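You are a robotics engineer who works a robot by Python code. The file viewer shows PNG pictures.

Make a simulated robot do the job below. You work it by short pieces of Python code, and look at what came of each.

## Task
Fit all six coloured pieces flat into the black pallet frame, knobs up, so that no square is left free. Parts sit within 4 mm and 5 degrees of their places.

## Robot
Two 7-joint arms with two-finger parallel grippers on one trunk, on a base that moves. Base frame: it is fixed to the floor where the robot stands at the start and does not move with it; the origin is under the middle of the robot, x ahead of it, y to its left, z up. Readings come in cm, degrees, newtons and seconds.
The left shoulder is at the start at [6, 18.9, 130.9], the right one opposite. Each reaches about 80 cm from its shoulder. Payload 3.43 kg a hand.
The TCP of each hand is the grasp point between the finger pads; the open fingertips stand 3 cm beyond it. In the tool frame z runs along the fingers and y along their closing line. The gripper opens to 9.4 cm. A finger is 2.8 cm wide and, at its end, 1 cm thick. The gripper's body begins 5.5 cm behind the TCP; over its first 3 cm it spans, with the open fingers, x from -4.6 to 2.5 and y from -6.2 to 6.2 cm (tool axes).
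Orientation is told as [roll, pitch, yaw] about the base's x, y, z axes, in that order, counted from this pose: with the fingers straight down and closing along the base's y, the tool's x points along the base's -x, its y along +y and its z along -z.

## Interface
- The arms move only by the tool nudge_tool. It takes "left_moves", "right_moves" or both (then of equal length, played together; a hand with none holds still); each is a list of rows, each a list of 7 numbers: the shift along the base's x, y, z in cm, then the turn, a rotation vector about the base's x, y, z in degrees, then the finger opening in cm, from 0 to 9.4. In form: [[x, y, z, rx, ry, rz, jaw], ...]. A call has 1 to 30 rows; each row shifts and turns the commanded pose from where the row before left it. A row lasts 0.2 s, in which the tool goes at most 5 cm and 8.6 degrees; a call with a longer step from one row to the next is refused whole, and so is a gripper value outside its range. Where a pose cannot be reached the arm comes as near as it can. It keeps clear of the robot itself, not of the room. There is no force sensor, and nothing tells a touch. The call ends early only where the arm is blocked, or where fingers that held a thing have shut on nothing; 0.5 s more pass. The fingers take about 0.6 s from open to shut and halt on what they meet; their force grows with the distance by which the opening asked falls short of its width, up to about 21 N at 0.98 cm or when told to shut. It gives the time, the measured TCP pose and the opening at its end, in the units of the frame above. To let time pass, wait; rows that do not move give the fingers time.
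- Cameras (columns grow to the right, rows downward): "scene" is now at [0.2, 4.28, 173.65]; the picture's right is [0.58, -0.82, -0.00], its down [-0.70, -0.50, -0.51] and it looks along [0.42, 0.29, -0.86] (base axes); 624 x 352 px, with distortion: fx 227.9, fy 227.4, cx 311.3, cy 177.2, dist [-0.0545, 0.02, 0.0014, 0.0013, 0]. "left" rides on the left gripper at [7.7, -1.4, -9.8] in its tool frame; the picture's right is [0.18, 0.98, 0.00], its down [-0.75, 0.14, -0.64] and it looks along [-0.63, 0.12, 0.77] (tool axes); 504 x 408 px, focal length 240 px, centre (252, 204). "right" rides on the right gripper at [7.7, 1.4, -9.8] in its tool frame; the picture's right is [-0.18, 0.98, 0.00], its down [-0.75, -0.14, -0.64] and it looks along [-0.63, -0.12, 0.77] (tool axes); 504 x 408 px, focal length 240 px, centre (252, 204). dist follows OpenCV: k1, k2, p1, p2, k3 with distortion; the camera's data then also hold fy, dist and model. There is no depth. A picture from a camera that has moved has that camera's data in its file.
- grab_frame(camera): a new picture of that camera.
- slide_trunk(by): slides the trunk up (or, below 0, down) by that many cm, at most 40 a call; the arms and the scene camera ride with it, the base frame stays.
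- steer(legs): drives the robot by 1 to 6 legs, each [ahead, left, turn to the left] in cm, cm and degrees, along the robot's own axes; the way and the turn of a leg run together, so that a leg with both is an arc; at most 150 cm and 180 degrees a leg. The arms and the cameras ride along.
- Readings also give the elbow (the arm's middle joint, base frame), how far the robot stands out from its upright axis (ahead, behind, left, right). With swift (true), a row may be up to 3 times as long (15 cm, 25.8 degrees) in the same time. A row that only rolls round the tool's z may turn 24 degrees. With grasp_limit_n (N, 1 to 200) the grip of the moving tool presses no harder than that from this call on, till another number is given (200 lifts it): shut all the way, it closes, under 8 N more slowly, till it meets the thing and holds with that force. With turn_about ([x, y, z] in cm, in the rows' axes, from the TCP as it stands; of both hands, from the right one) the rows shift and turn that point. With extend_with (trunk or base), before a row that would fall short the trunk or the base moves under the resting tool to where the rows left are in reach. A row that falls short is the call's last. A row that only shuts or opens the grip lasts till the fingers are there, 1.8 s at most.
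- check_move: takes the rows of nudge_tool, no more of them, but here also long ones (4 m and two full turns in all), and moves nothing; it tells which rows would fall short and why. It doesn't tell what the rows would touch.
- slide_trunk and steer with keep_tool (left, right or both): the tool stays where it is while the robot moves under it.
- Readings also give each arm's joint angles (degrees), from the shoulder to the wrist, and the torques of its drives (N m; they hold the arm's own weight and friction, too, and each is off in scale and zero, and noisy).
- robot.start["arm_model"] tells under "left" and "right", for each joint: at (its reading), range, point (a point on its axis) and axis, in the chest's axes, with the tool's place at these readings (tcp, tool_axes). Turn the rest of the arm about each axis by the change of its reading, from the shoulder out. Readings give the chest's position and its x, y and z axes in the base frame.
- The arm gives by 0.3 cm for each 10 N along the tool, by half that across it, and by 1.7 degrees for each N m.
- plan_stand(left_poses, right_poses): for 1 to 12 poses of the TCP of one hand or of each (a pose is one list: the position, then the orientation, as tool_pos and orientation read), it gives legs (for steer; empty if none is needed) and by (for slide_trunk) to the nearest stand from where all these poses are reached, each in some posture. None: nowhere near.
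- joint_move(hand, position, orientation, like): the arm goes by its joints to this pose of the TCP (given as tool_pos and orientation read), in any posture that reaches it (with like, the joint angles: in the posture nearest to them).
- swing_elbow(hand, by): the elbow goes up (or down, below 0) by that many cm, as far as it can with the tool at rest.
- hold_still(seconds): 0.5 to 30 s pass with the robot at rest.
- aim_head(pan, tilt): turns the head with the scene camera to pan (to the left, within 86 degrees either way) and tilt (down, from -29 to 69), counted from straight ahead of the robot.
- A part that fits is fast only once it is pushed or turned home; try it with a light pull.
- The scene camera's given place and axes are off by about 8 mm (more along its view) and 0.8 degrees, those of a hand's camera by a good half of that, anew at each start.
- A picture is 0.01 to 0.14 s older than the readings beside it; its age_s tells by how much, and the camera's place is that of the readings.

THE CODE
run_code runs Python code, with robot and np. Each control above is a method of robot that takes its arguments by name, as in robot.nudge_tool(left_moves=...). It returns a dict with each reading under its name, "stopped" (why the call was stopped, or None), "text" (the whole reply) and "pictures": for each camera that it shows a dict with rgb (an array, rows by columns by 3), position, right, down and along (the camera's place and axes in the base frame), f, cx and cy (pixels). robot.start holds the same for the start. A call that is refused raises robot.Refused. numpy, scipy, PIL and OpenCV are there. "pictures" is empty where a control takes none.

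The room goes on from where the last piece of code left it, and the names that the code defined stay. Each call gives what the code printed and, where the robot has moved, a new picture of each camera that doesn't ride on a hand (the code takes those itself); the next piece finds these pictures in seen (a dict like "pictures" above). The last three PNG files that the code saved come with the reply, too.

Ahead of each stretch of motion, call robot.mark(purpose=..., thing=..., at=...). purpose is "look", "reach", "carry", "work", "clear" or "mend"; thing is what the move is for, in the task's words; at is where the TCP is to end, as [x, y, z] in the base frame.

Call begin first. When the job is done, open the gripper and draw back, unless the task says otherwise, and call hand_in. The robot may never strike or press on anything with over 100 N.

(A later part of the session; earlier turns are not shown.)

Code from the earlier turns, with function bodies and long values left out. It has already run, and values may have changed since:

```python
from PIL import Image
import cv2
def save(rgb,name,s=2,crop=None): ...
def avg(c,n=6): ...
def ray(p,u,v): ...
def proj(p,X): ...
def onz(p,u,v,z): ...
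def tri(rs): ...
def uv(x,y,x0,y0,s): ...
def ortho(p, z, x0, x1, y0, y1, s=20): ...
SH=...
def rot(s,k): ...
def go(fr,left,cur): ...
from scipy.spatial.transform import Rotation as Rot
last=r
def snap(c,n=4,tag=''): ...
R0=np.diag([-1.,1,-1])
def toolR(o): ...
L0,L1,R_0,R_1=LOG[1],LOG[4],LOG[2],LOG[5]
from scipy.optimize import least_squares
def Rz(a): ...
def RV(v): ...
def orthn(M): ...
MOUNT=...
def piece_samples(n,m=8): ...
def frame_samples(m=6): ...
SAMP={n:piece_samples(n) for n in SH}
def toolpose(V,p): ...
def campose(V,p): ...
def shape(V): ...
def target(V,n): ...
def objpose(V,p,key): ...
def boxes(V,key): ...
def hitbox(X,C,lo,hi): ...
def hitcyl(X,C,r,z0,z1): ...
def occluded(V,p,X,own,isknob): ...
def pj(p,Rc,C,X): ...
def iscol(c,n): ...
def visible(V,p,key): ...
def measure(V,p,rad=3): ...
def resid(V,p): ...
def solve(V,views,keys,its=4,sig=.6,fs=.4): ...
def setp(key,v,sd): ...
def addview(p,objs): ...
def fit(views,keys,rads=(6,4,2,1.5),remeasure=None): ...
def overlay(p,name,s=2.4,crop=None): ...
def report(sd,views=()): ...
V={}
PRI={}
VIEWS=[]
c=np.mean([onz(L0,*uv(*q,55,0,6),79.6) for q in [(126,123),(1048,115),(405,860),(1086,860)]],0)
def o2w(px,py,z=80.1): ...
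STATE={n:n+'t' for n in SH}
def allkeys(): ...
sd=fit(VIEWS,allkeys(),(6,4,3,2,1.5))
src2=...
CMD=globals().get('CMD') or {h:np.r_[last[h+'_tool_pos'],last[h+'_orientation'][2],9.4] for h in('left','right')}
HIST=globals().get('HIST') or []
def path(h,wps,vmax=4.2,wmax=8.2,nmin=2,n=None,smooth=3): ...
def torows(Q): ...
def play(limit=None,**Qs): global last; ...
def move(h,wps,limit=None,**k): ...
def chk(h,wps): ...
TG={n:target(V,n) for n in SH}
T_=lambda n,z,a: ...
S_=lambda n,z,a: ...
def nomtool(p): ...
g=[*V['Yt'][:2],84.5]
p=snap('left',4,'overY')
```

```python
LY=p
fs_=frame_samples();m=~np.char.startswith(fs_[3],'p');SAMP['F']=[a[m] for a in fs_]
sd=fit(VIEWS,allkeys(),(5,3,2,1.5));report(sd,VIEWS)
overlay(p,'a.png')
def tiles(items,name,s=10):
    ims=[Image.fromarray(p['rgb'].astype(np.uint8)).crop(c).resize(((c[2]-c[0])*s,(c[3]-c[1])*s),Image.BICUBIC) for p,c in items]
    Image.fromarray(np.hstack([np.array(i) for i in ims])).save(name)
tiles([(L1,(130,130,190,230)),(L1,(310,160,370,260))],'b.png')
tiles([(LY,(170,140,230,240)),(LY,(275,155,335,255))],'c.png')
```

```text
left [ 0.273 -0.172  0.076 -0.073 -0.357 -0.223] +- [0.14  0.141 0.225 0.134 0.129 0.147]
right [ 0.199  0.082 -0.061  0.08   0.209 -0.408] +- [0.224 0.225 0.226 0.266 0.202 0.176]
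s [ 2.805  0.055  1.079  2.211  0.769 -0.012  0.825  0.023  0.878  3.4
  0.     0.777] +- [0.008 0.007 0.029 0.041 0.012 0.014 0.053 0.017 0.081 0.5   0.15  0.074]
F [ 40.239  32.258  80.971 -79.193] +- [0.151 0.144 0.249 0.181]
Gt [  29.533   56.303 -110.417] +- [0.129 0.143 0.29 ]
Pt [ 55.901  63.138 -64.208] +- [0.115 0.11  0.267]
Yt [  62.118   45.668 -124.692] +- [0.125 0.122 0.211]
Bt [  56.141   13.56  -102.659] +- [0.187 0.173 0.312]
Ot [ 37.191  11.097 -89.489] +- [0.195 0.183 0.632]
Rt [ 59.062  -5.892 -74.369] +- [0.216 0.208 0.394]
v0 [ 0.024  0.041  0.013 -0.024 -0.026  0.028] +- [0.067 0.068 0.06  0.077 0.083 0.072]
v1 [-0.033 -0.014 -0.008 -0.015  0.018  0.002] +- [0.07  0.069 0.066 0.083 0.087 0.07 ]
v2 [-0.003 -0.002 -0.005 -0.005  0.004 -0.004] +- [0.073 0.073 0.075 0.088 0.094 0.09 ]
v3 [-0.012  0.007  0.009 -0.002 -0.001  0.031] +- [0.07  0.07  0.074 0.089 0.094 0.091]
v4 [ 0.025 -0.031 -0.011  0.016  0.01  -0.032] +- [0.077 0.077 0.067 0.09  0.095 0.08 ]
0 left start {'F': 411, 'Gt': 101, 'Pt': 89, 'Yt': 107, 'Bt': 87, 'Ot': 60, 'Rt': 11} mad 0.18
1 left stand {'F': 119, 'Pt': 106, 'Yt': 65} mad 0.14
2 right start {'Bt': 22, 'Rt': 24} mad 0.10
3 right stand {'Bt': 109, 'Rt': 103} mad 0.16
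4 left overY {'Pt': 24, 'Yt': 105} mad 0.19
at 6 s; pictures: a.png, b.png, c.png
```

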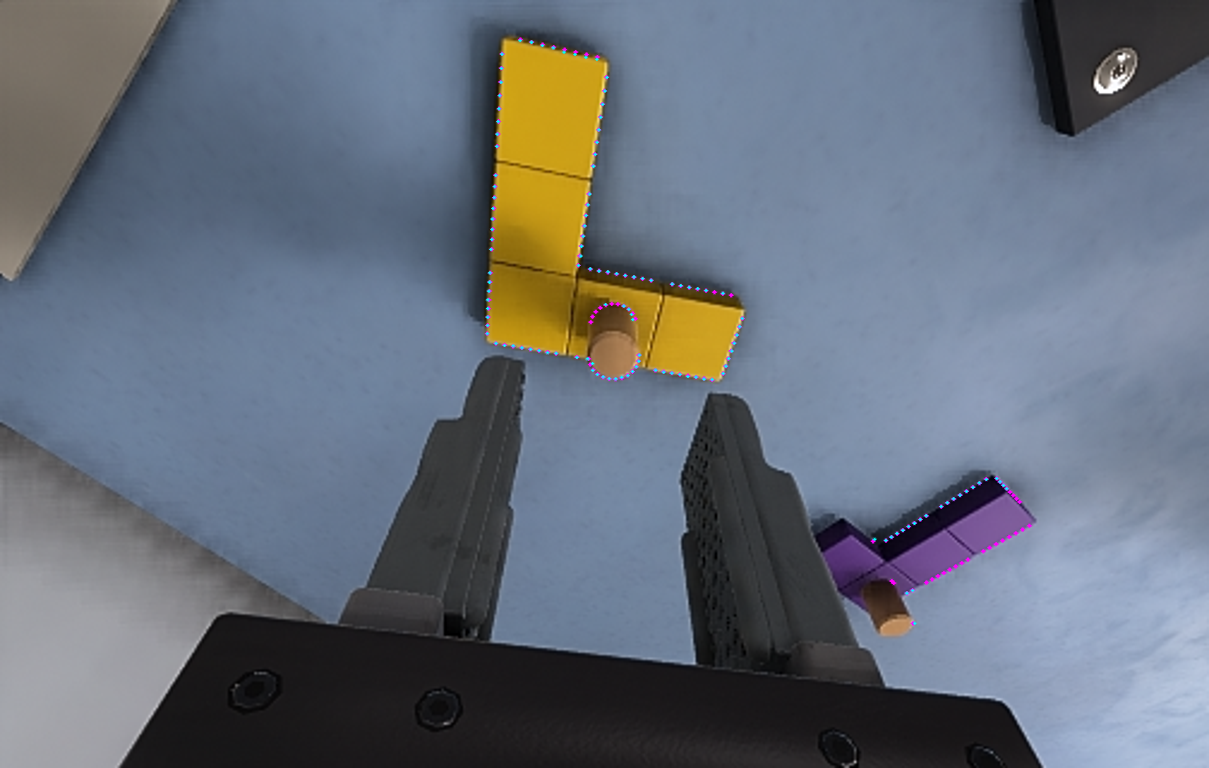

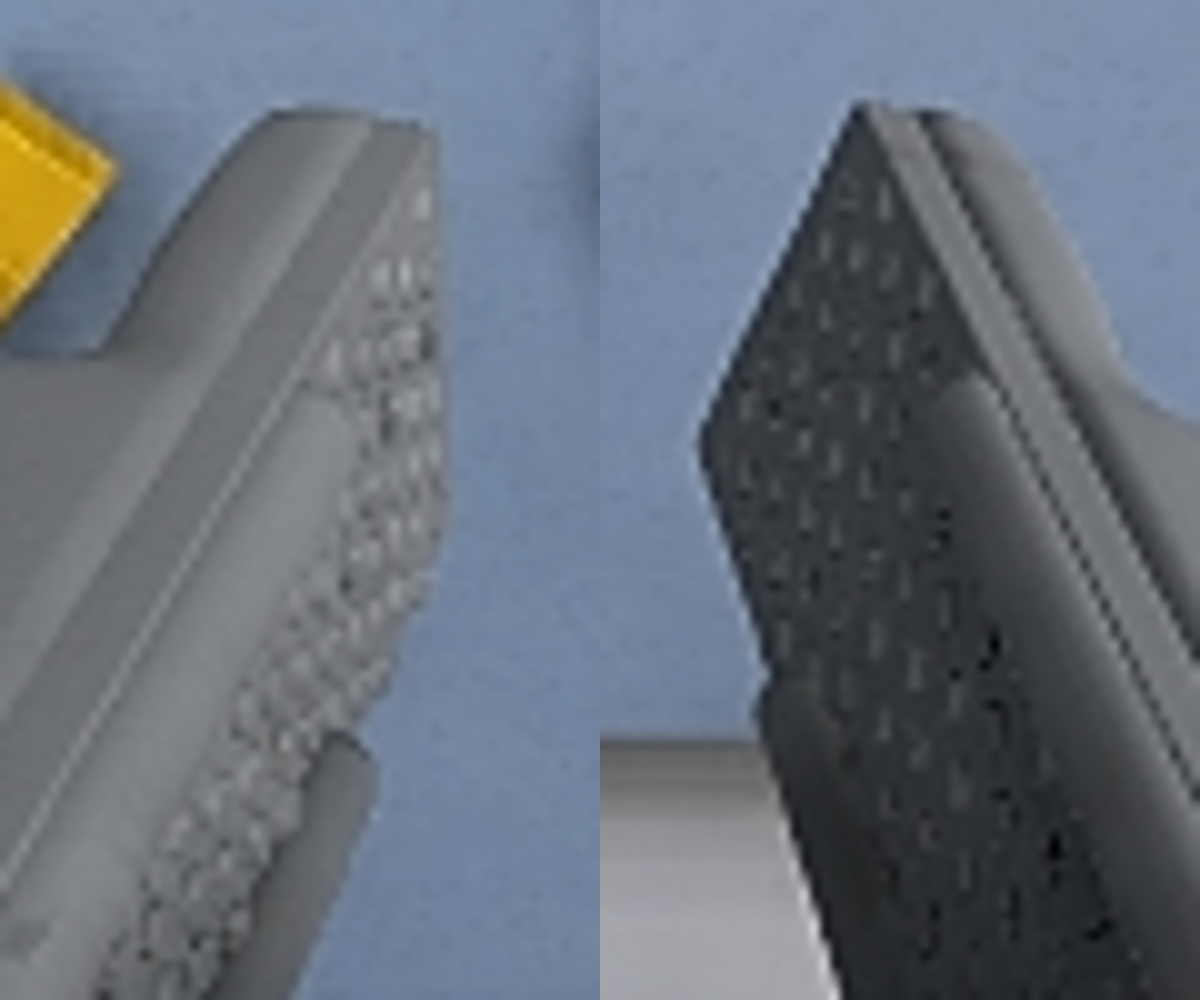

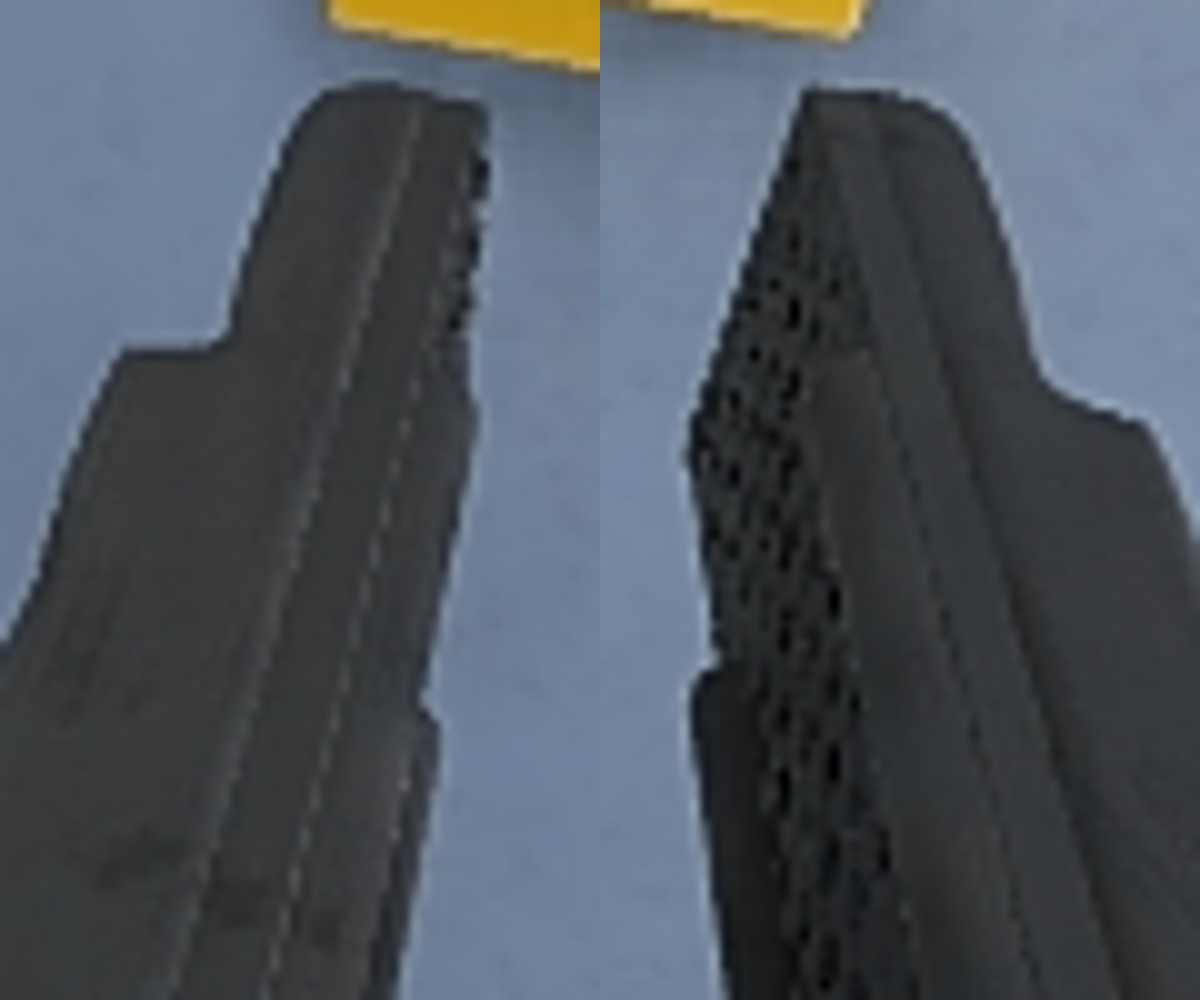

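```python
def fingerfit(h,obs):
    Rm,tm=MOUNT[h];c=V[h];Rc=Rm@RV(c[3:]);C=tm+c[:3]
    def f(q):
        xn,xf,y0,z,d=q
        return np.concatenate([pj(L0,Rc,C,np.array([[xn if near else xf,y0+sg*(w/2+d),z]]))[0]-np.array(u) for w,sg,near,u in obs])
    r=least_squares(f,[1.3,-1.3,0,3,0]);print(r.x,r.fun);return r.x
obsL=[(9.42,-1,1,uv(437,122,130,130,10)),(9.42,1,1,uv(258,100,310,160,10)),(9.42,1,0,uv(95,445,310,160,10)),
(4.39,-1,1,uv(490,102,170,140,10)),(4.39,1,1,uv(206,88,275,155,10)),(4.39,1,0,uv(84,440,275,155,10))]
q=fingerfit('left',obsL)
Rt,t=toolpose(V,LY);R,o=objpose(V,LY,'Yt');print('piece bottom in tool',(o-t)@Rt, t)
```

```text
[ 1.33  -1.417 -0.039  2.682  0.071] [ 0.049  0.363  0.143  0.139 -0.037 -0.032 -0.121  0.036  0.061 -0.51
 -0.106 -0.023]
piece bottom in tool [-0.032  0.114  9.668] [62.194 45.571 89.861]
at 6 s; pictures: none, as the robot has not moved
```

```python
PRI['left']=(np.array([.31,-.13,.3,0,0,0]),np.array([.07,.07,.07,.4,.4,.4]))
sd=fit(VIEWS,allkeys(),(2,1.5));print(V['F'],V['s'],V['Yt'],V['left'])
GAP=0.35
def graspdelta(p,n):
    Rt,t=toolpose(V,p);R,o=objpose(V,p,STATE[n])
    tip=t+Rt@[0,0,3.0]
    return o+[0,0,V['s'][2]+GAP]-tip
d=graspdelta(LY,'Y');print(d)
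def grasp(h,d):
    c=CMD[h];e=np.r_[c[:3]+d,c[3],3.0]
    Q=path(h,[e],vmax=2.5,nmin=4)
    Q=np.vstack([Q,Q[-1],np.r_[e[:4],0]])
    play(**{h:Q})
robot.mark(purpose='reach',thing='yellow piece',at=list(CMD['left'][:3]+d))
grasp('left',d)
def inhand(h,n,tag):
    p=snap(h,4,tag);old=STATE[n];STATE[n]=n+'h'+str(len(VIEWS));addview(p,['F']+list(STATE.values()))
    Rt,t=toolpose(V,p);Ru=Rt@R0;R,o=objpose(V,p,old);v=(o-t)@Ru;M=Ru.T@R
    setp(STATE[n],[v[0],0,v[2],0,0,np.degrees(np.arctan2(M[1,0],M[0,0]))],[.3,.3,.2,1,1,5]);print('expected',v,V[STATE[n]])
    sd=fit([p],[STATE[n],'v%d'%p['id']],(7,4,2,1.5));report(sd,[p]);return p
p=inhand('left','Y','gripY');overlay(p,'a.png')
```

```text
[ 40.195  32.263  80.755 -79.227] [ 2.805  0.056  1.082  2.209  0.769 -0.012  0.823  0.022  0.876  3.4
  0.     0.777] [  62.087   45.661 -124.722] [ 0.319 -0.144  0.296 -0.095 -0.39  -0.21 ]
[-0.112  0.078 -5.459]
left rows 7 cmd [62.341 45.911 84.541 55.     0.   ] read [62.31, 45.81, 84.61] [0.0, 0.0, 55.1] 1.49 
  q [5.3, 88.7, 6.6, 52.7, 0.1, 32.0, 49.8] tq [1.02, -22.83, -11.6, -4.19, -0.17, -0.16, 0.08] chest [7.67, 22.54, 130.88]
expected [-0.212  0.064 -4.603] [  -0.212    0.      -4.603    0.       0.    -179.784]
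Yh5 [  -0.201   -0.019   -4.538   -0.553    0.117 -179.896] +- [0.014 0.011 0.035 0.438 0.619 0.128]
v5 [-0.035 -0.01  -0.018 -0.004  0.001  0.013] +- [0.033 0.058 0.045 0.095 0.093 0.091]
5 left gripY {'Pt': 37, 'Yh5': 76} mad 0.19
at 8 s; pictures: scene, a.png
```

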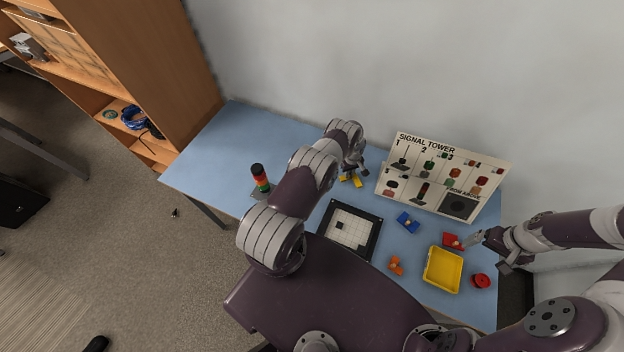

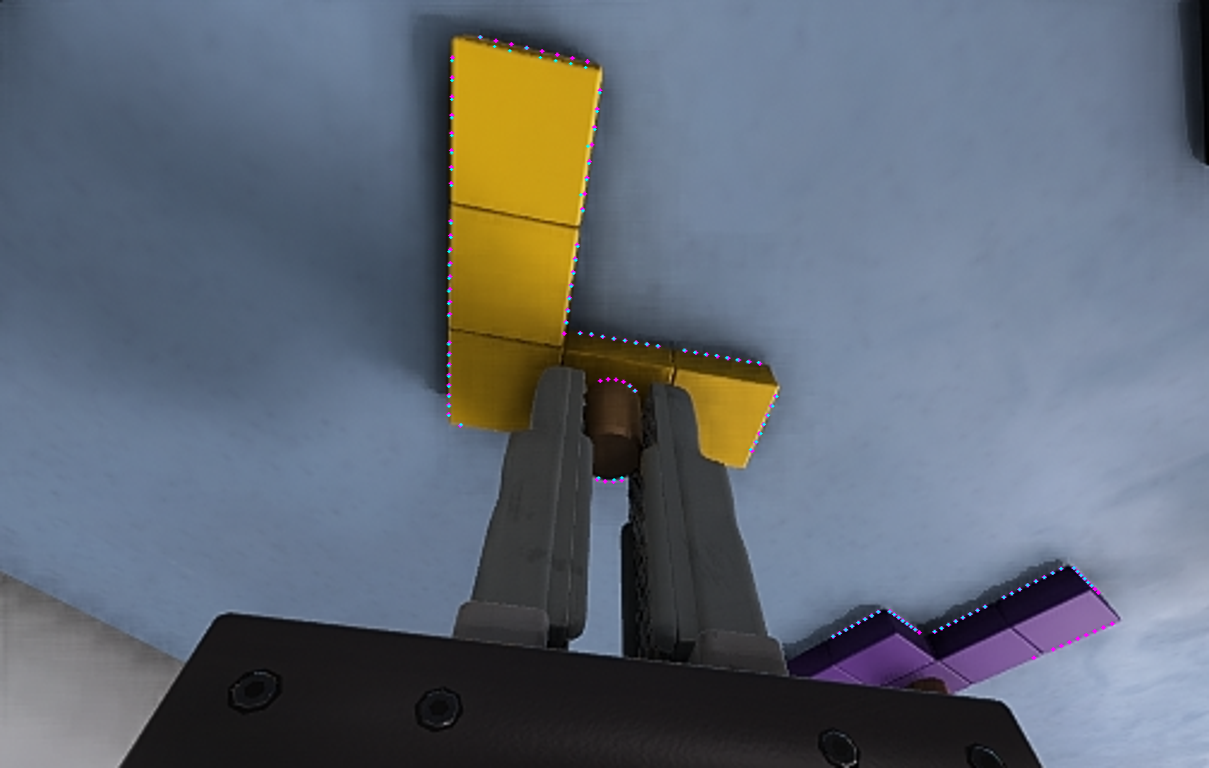

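```python
wrap=lambda a:(a+180)%360-180
def placepose(n):
    t,a=target(V,n);v=V[STATE[n]];psi=wrap(a-v[5]);return np.r_[t-Rz(psi)@v[:3],psi,0]
def relook(h,n,tag,full=True):
    p=snap(h,4,tag);old=STATE[n];STATE[n]=n+'h'+str(len(VIEWS));addview(p,['F']+list(STATE.values()))
    setp(STATE[n],V[old],[.1,.1,.05,.7,.7,2])
    fit([p],[STATE[n],'v%d'%p['id']],(8,5,3,2))
    sd=fit(VIEWS,allkeys(),(2,1.5),remeasure=[p]) if full else fit([p],[STATE[n],'v%d'%p['id']],(1.5,))
    report({k:sd[k] for k in sd if k in(h,'s','F',STATE[n],'v%d'%p['id']) or k[1:2]=='f'},[p]);print('camtool',p['camtool']);return p
def err(p,n):
    R,o=objpose(V,p,STATE[n]);t,a=target(V,n);e=Rot.from_matrix(R@Rz(a).T).as_rotvec(degrees=True)
    print('piece - place: base',o-t,'frame',(o-t)@Rz(V['F'][3]),'turn',e);return o-t,e
def carry(h,n,name,hz=2.0,zt=90.5):
    e=placepose(n);c=CMD[h].copy();robot.mark(purpose='carry',thing=name,at=list(e[:3]))
    da=e[3]-c[3]
    move(h,[[c[0],c[1],zt,c[3]+.03*da,0],[e[0],e[1],zt,e[3]-.03*da,0],[e[0],e[1],e[2]+hz,e[3],0]])
carry('left','Y','yellow piece',2.0,90)
p=relook('left','Y','hoverY');err(p,'Y');overlay(p,'a.png');save(p['rgb'],'b.png',4,(110,0,410,260))
```

```text
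left rows 19 cmd [ 41.562  25.179  87.294 -79.33    0.   ] read [41.36, 24.97, 87.36] [-0.2, 0.0, -79.6] 1.49 
  q [-30.2, 58.1, 34.3, 88.3, -9.1, -0.7, -40.1] tq [1.18, -18.28, -7.6, -0.61, -0.14, -0.24, 0.01] chest [7.67, 22.46, 130.83]
left [ 0.35  -0.094  0.3   -0.106 -0.456 -0.217] +- [0.045 0.042 0.046 0.093 0.095 0.113]
s [2.802 0.051 1.085 2.192 0.769 0.004 0.842 0.01  0.838 3.4   0.    0.805] +- [0.006 0.006 0.024 0.035 0.01  0.01  0.05  0.015 0.081 0.5   0.15  0.055]
F [ 40.134  32.282  80.791 -79.296] +- [0.054 0.053 0.074 0.135]
v6 [ 0.061  0.014 -0.019 -0.037  0.049  0.015] +- [0.065 0.063 0.051 0.087 0.087 0.068]
Yh6 [  -0.23     0.004   -4.541   -0.231   -0.249 -179.822] +- [0.041 0.041 0.042 0.378 0.481 0.172]
6 left hoverY {'F': 123, 'Yh6': 80, 'Bt': 21, 'Ot': 6} mad 0.15
camtool [ 41.362  25.046  87.427  -0.19   -0.013 -79.612]
piece - place: base [-0.069 -0.157  2.043] frame [ 0.141 -0.097  2.043] turn [-0.366  0.422 -0.117]
at 13 s; pictures: scene, a.png, b.png
```

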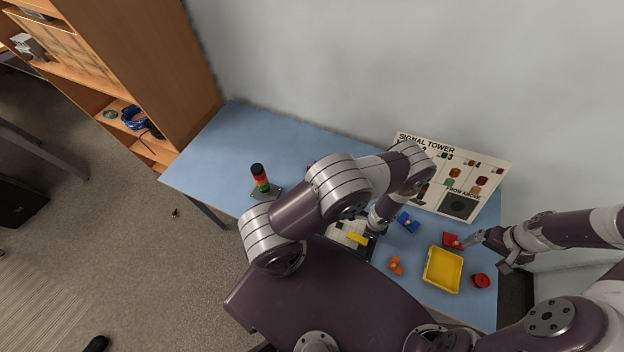

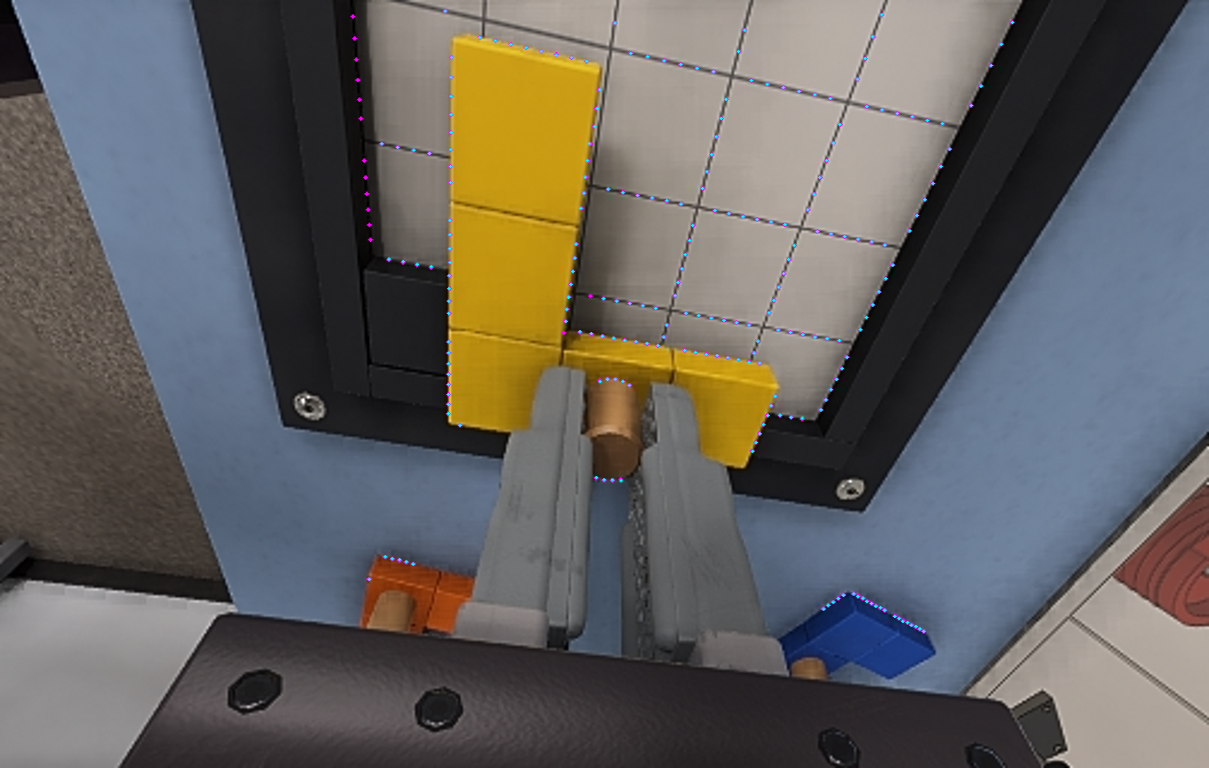

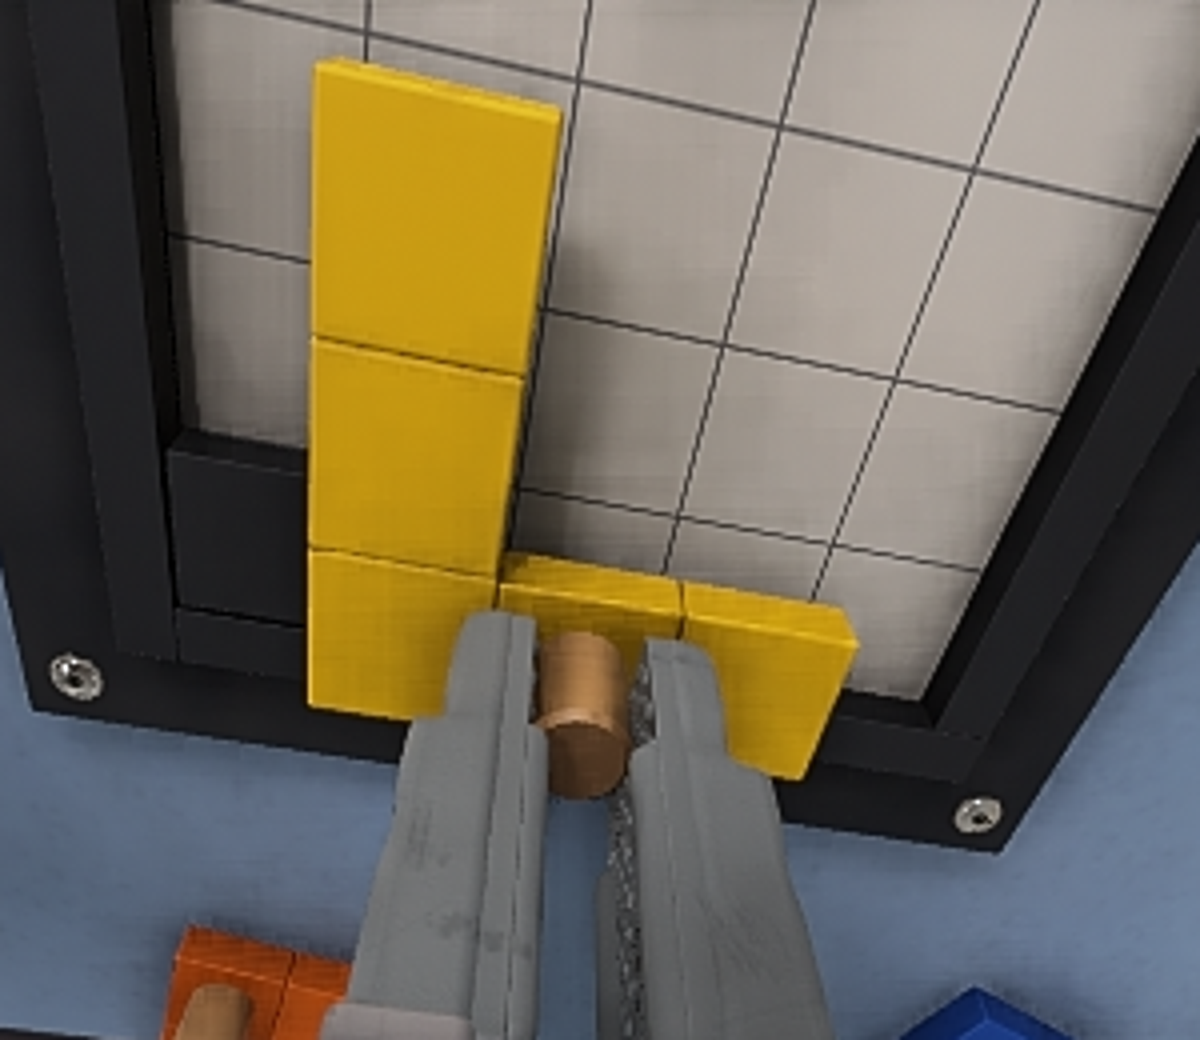

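```python
HY=p
def wire(p,name,s=4,crop=(110,0,410,260),gam=1.0,keys=None):
    rgb=255*(p['rgb']/255)**gam
    im=np.array(Image.fromarray(rgb.astype(np.uint8)).crop(crop).resize((int((crop[2]-crop[0])*s),int((crop[3]-crop[1])*s)),Image.BICUBIC))
    Rc,C=campose(V,p);f=lambda u:tuple(int(round(z*16)) for z in ((u+.5-crop[:2])*s-.5))
    for key in keys or p['objs']:
        A,T,N,K=SAMP[key[0]];R,t=objpose(V,p,key);X=(A@shape(V))@R.T+t;ok=((X-C)@Rc)[:,2]>3
        for u,k in zip(pj(p,Rc,C,X[ok]),K[ok]):
            if abs(u).max()<2000: cv2.circle(im,f(u),14,(255,0,0) if k.endswith('top') else (0,255,255),-1,cv2.LINE_AA,4)
    Image.fromarray(im).save(name)
wire(p,'a.png',7,(110,20,230,190),.45,['F']);wire(p,'b.png',7,(290,50,430,220),.45,['F'])
r=resid(V,p);K=np.concatenate([m[3] for m in p['M'].values()])
for k in set(K): print(k,(K==k).sum(),r[K==k].mean().round(2),r[K==k].std().round(2))
```

```text
ktop 4 0.01 0.41
kbot 5 0.15 0.23
bot 50 -0.01 0.17
top 48 0.0 0.22
line 93 0.03 0.13
wbot 30 0.02 0.23
at 13 s; pictures: a.png, b.png
```

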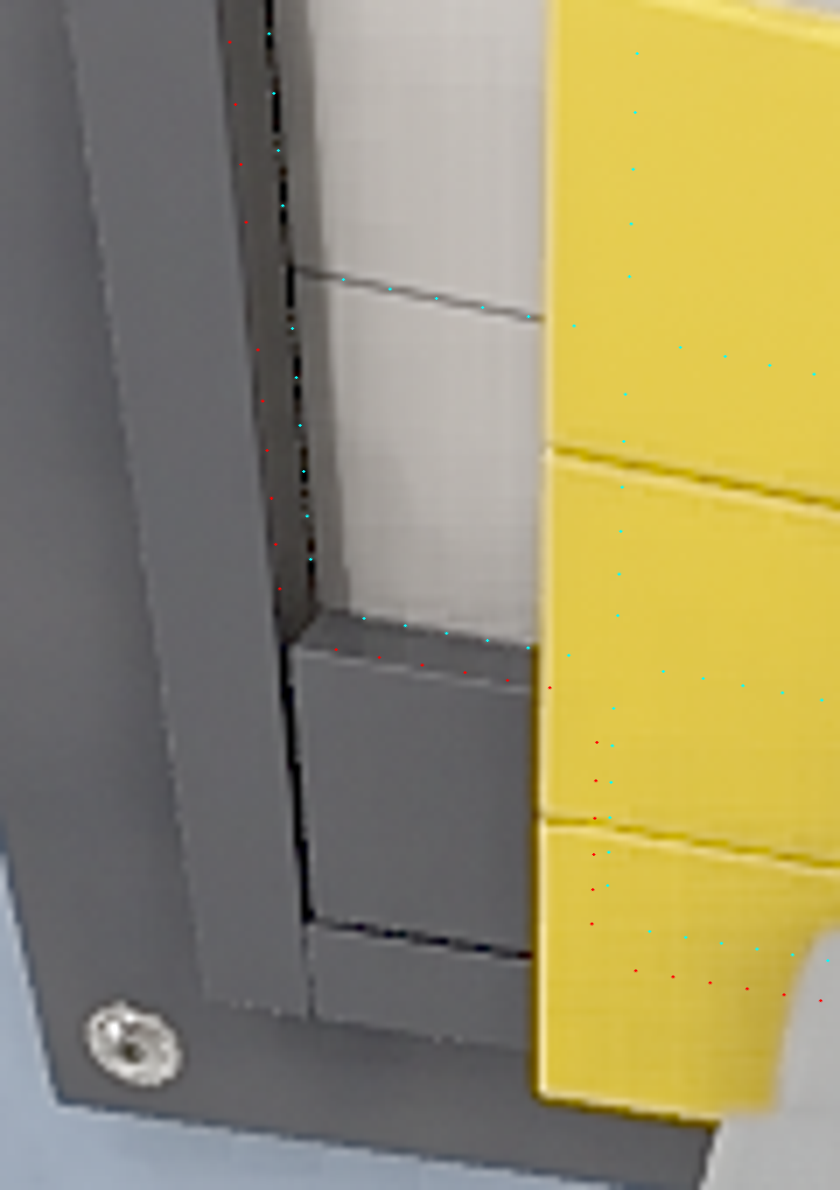

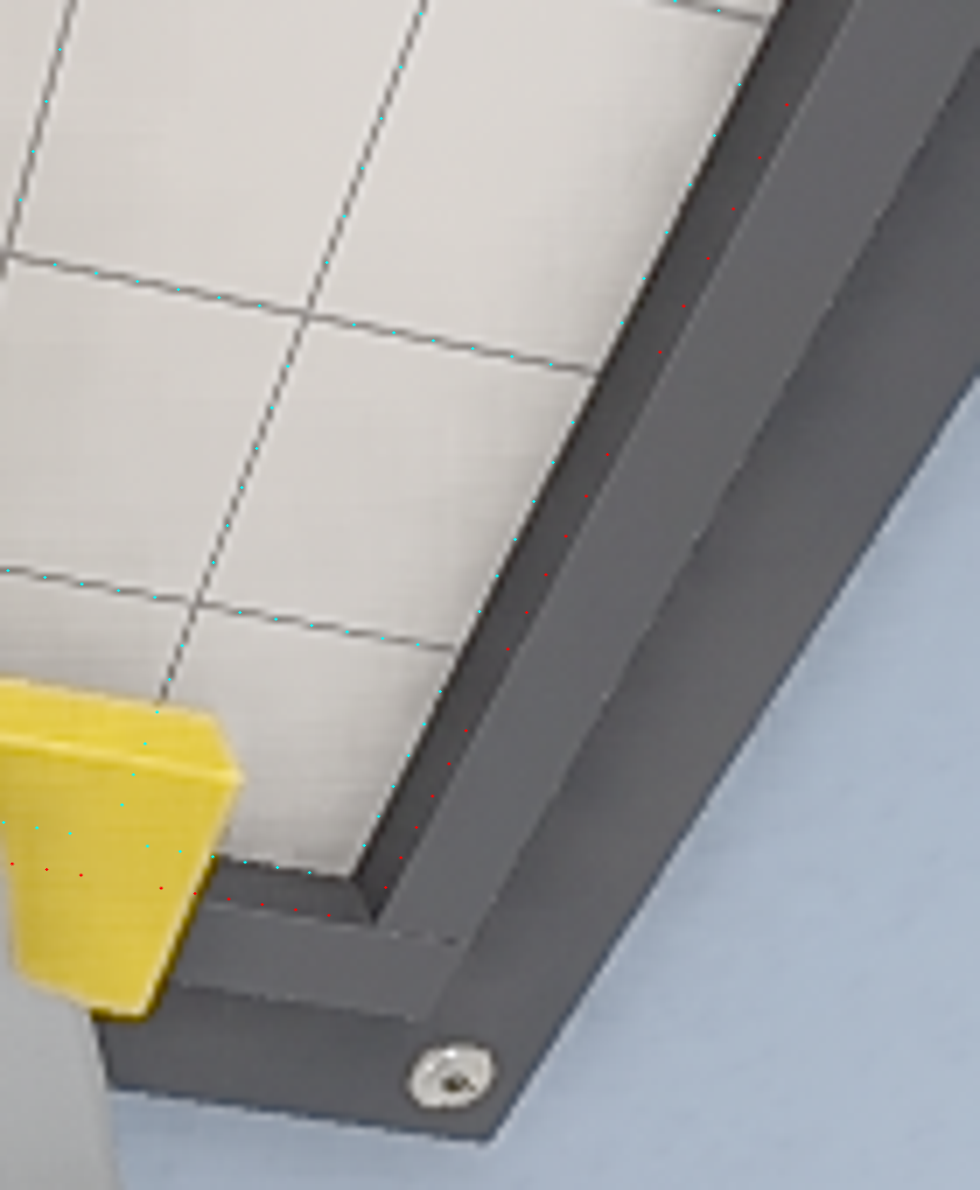

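```python
m,s_=PRI['s'];m[6]=m[8]=1.0;s_[6]=s_[8]=.02
FING=[(1.5,1.15,0.3,3.1),(1.5,1.9,-2,0.6),(1.5,2.3,-6,-2)]
sd=fit(VIEWS,allkeys(),(1.5,));print(V['s'])
def step(h,n,p,off,rows=3,yaw=True):
    e,w=err(p,n);d=Rz(V['F'][3])@np.array(off,float)-e;c=CMD[h]
    print('step',d,-w[2])
    move(h,[np.r_[c[:3]+d,c[3]-(w[2] if yaw else 0),0]],n=rows)
step('left','Y',HY,[-.12,.12,.35])
p=relook('left','Y','lowY');err(p,'Y');overlay(p,'a.png',4,(110,0,410,260))
```

```text
[2.804 0.05  1.077 2.202 0.767 0.012 0.987 0.026 0.994 3.4   0.    0.795]
piece - place: base [-0.069 -0.156  2.061] frame [ 0.141 -0.097  2.061] turn [-0.461  0.421 -0.082]
step [ 0.165  0.296 -1.711] 0.0819658566169252
left rows 3 cmd [ 41.727  25.475  85.583 -79.248   0.   ] read [41.65, 25.3, 85.74] [-0.3, 0.1, -79.4] 1.49 
  q [-29.7, 60.0, 37.2, 83.3, -8.7, -0.4, -40.8] tq [1.27, -18.63, -7.42, -0.9, -0.14, -0.21, 0.0] chest [7.66, 22.45, 130.83]
left [ 0.357 -0.088  0.297 -0.113 -0.468 -0.211] +- [0.039 0.036 0.04  0.083 0.091 0.107]
s [2.802 0.05  1.085 2.2   0.768 0.015 0.988 0.011 0.993 3.4   0.    0.812] +- [0.005 0.005 0.022 0.032 0.01  0.008 0.019 0.012 0.02  0.5   0.15  0.05 ]
F [ 40.113  32.297  80.809 -79.3  ] +- [0.045 0.044 0.06  0.126]
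v7 [ 0.042  0.    -0.045 -0.053  0.016 -0.02 ] +- [0.05  0.049 0.046 0.085 0.088 0.063]
Yh7 [  -0.234    0.014   -4.549   -0.356   -0.355 -179.76 ] +- [0.036 0.036 0.035 0.344 0.444 0.164]
7 left lowY {'F': 119, 'Yh7': 79, 'Bt': 11} mad 0.15
camtool [ 41.383  25.256  85.783  -0.141   0.1   -79.403]
piece - place: base [0.096 0.098 0.358] frame [-0.078  0.113  0.358] turn [-0.41   0.537  0.118]
at 14 s; pictures: scene, a.png
```

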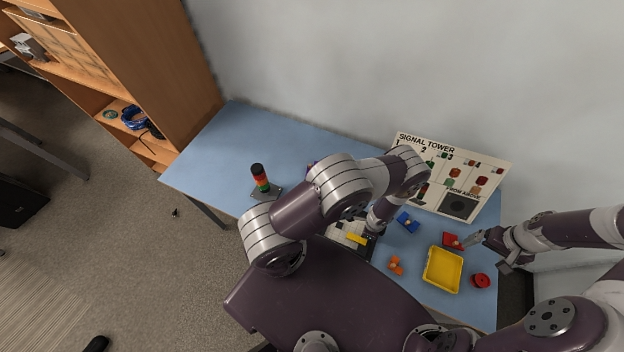

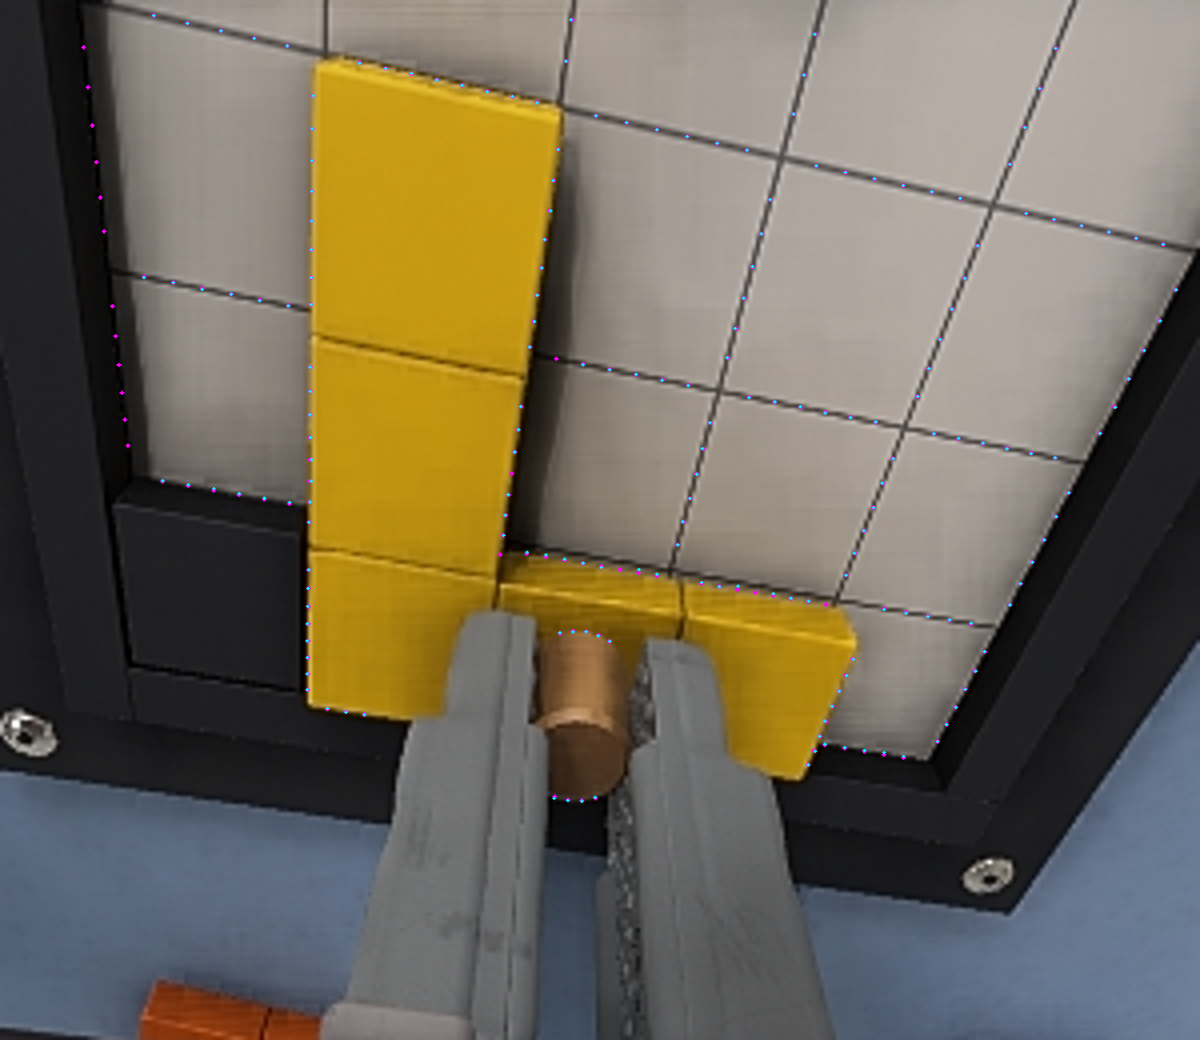

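```python
step('left','Y',p,[.02,0,-.02],rows=2)
p=relook('left','Y','downY');err(p,'Y');overlay(p,'a.png',4,(110,0,410,260))
```

```text
piece - place: base [0.096 0.098 0.358] frame [-0.078  0.113  0.358] turn [-0.41   0.537  0.118]
step [-0.093 -0.117 -0.378] -0.1184351605214032
left rows 2 cmd [ 41.634  25.358  85.205 -79.367   0.   ] read [41.48, 25.08, 85.38] [-0.2, 0.0, -79.5] 1.49 
  q [-29.9, 60.2, 37.9, 82.3, -8.5, -0.4, -40.9] tq [1.5, -16.74, -7.25, -0.43, -0.1, -0.14, 0.04] chest [7.64, 22.44, 130.84]
left [ 0.362 -0.081  0.295 -0.127 -0.487 -0.205] +- [0.036 0.034 0.036 0.078 0.089 0.103]
s [2.802 0.051 1.093 2.203 0.766 0.016 0.988 0.002 0.993 3.4   0.    0.811] +- [0.005 0.004 0.021 0.03  0.009 0.007 0.019 0.01  0.02  0.5   0.15  0.047]
F [ 40.105  32.295  80.805 -79.305] +- [0.04  0.039 0.052 0.121]
v8 [ 0.037  0.007  0.021 -0.021  0.017 -0.019] +- [0.043 0.042 0.041 0.084 0.086 0.06 ]
Yh8 [  -0.25     0.022   -4.548   -0.371   -0.234 -179.804] +- [0.034 0.034 0.032 0.332 0.448 0.166]
8 left downY {'F': 117, 'Yh8': 76, 'Bt': 8} mad 0.15
camtool [ 41.39   25.214  85.367  -0.049   0.011 -79.412]
piece - place: base [ 0.032 -0.011  0.041] frame [0.017 0.029 0.041] turn [-0.336  0.463  0.027]
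at 15 s; pictures: scene, a.png
```

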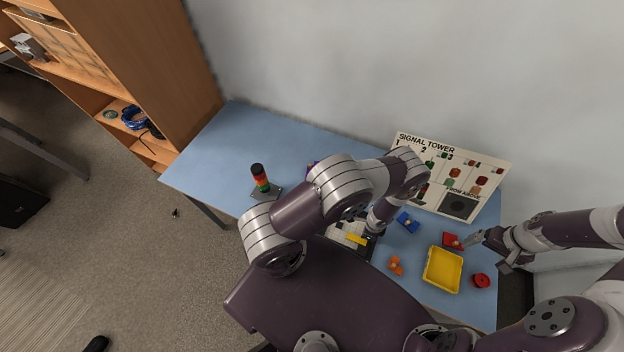

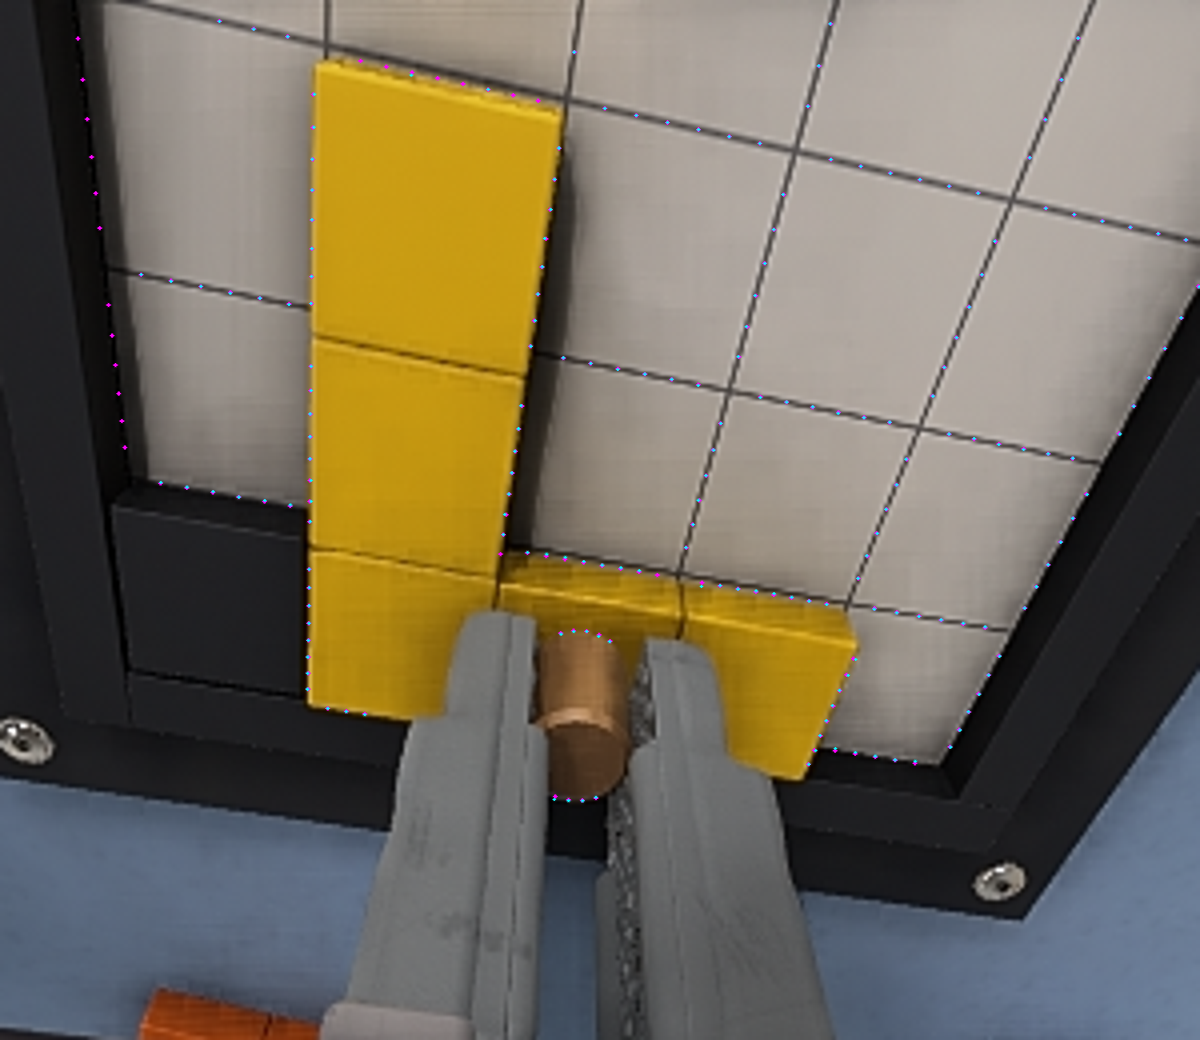

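```python
def release(h,n,name,w=2.8):
    c=CMD[h].copy();robot.mark(purpose='clear',thing=name,at=list(c[:3]))
    play(**{h:np.array([c,np.r_[c[:4],w]])})
    STATE[n]=n+'f';setp(n+'f',np.zeros(6),[.2,.2,.01,.05,.05,2])
    p=snap(h,4,'rel'+n);addview(p,['F']+list(STATE.values()))
    sd=fit([p],[n+'f','v%d'%p['id']],(5,3,2,1.5));report(sd,[p]);return p
OFF={'left':np.array([.15,.17,-.08]),'right':np.array([.1,.1,0])}
def approach(h,n,name,psi,zt=90.5,via=[]):
    c=CMD[h].copy();g=np.r_[V[n+'t'][:2],84.45]+OFF[h]
    robot.mark(purpose='reach',thing=name,at=list(g))
    move(h,[[c[0],c[1],zt+1.5,c[3],c[4]]]+via+[[g[0],g[1],89,psi,4.0]])
    p=snap(h,4,'over'+n);addview(p,['F']+list(STATE.values()))
    fit([p],['v%d'%p['id']],(6,4));sd=fit(VIEWS,allkeys(),(3,2,1.5),remeasure=[p]);report({k:sd[k] for k in(h,n+'t','v%d'%p['id'])},[p]);return p
p=release('left','Y','yellow piece');overlay(p,'a.png',3,(110,0,410,260))
p=approach('left','P','purple piece',-64.2);overlay(p,'b.png');print(graspdelta(p,'P'))
```

```text
left rows 1 cmd [ 41.634  25.358  85.205 -79.367   2.8  ] read [41.46, 25.28, 85.39] [-0.3, 0.0, -79.5] 2.78 
  q [-29.8, 60.4, 37.9, 82.2, -8.6, -0.4, -40.9] tq [0.79, -17.55, -8.01, -0.16, -0.21, -0.19, 0.08] chest [7.67, 22.45, 130.83]
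Yf [ 0.005  0.043  0.003  0.002  0.005 -0.071] +- [0.008 0.012 0.009 0.05  0.05  0.108]
v9 [ 0.035  0.037 -0.044  0.001  0.015  0.025] +- [0.01  0.008 0.015 0.083 0.081 0.042]
9 left relY {'F': 120, 'Yf': 87, 'Bt': 4} mad 0.14
left rows 13 cmd [ 55.997  63.298  89.    -64.2     4.   ] read [56.03, 63.13, 89.25] [0.0, 0.0, -64.4] 4.07 
  q [27.3, 84.2, -6.3, 75.0, 0.2, 27.0, -91.6] tq [0.83, -22.91, -11.58, -3.59, -0.19, -0.08, 0.06] chest [7.65, 22.61, 130.84]
left [ 0.38  -0.078  0.295 -0.165 -0.553 -0.158] +- [0.033 0.031 0.035 0.067 0.074 0.086]
Pt [ 55.88   63.091 -64.32 ] +- [0.051 0.047 0.152]
v10 [-0.048  0.033 -0.014 -0.018  0.046  0.01 ] +- [0.055 0.049 0.043 0.087 0.09  0.074]
10 left overP {'F': 8, 'Pt': 101} mad 0.24
[-0.041 -0.06  -4.778]
at 19 s; pictures: scene, a.png, b.png
```

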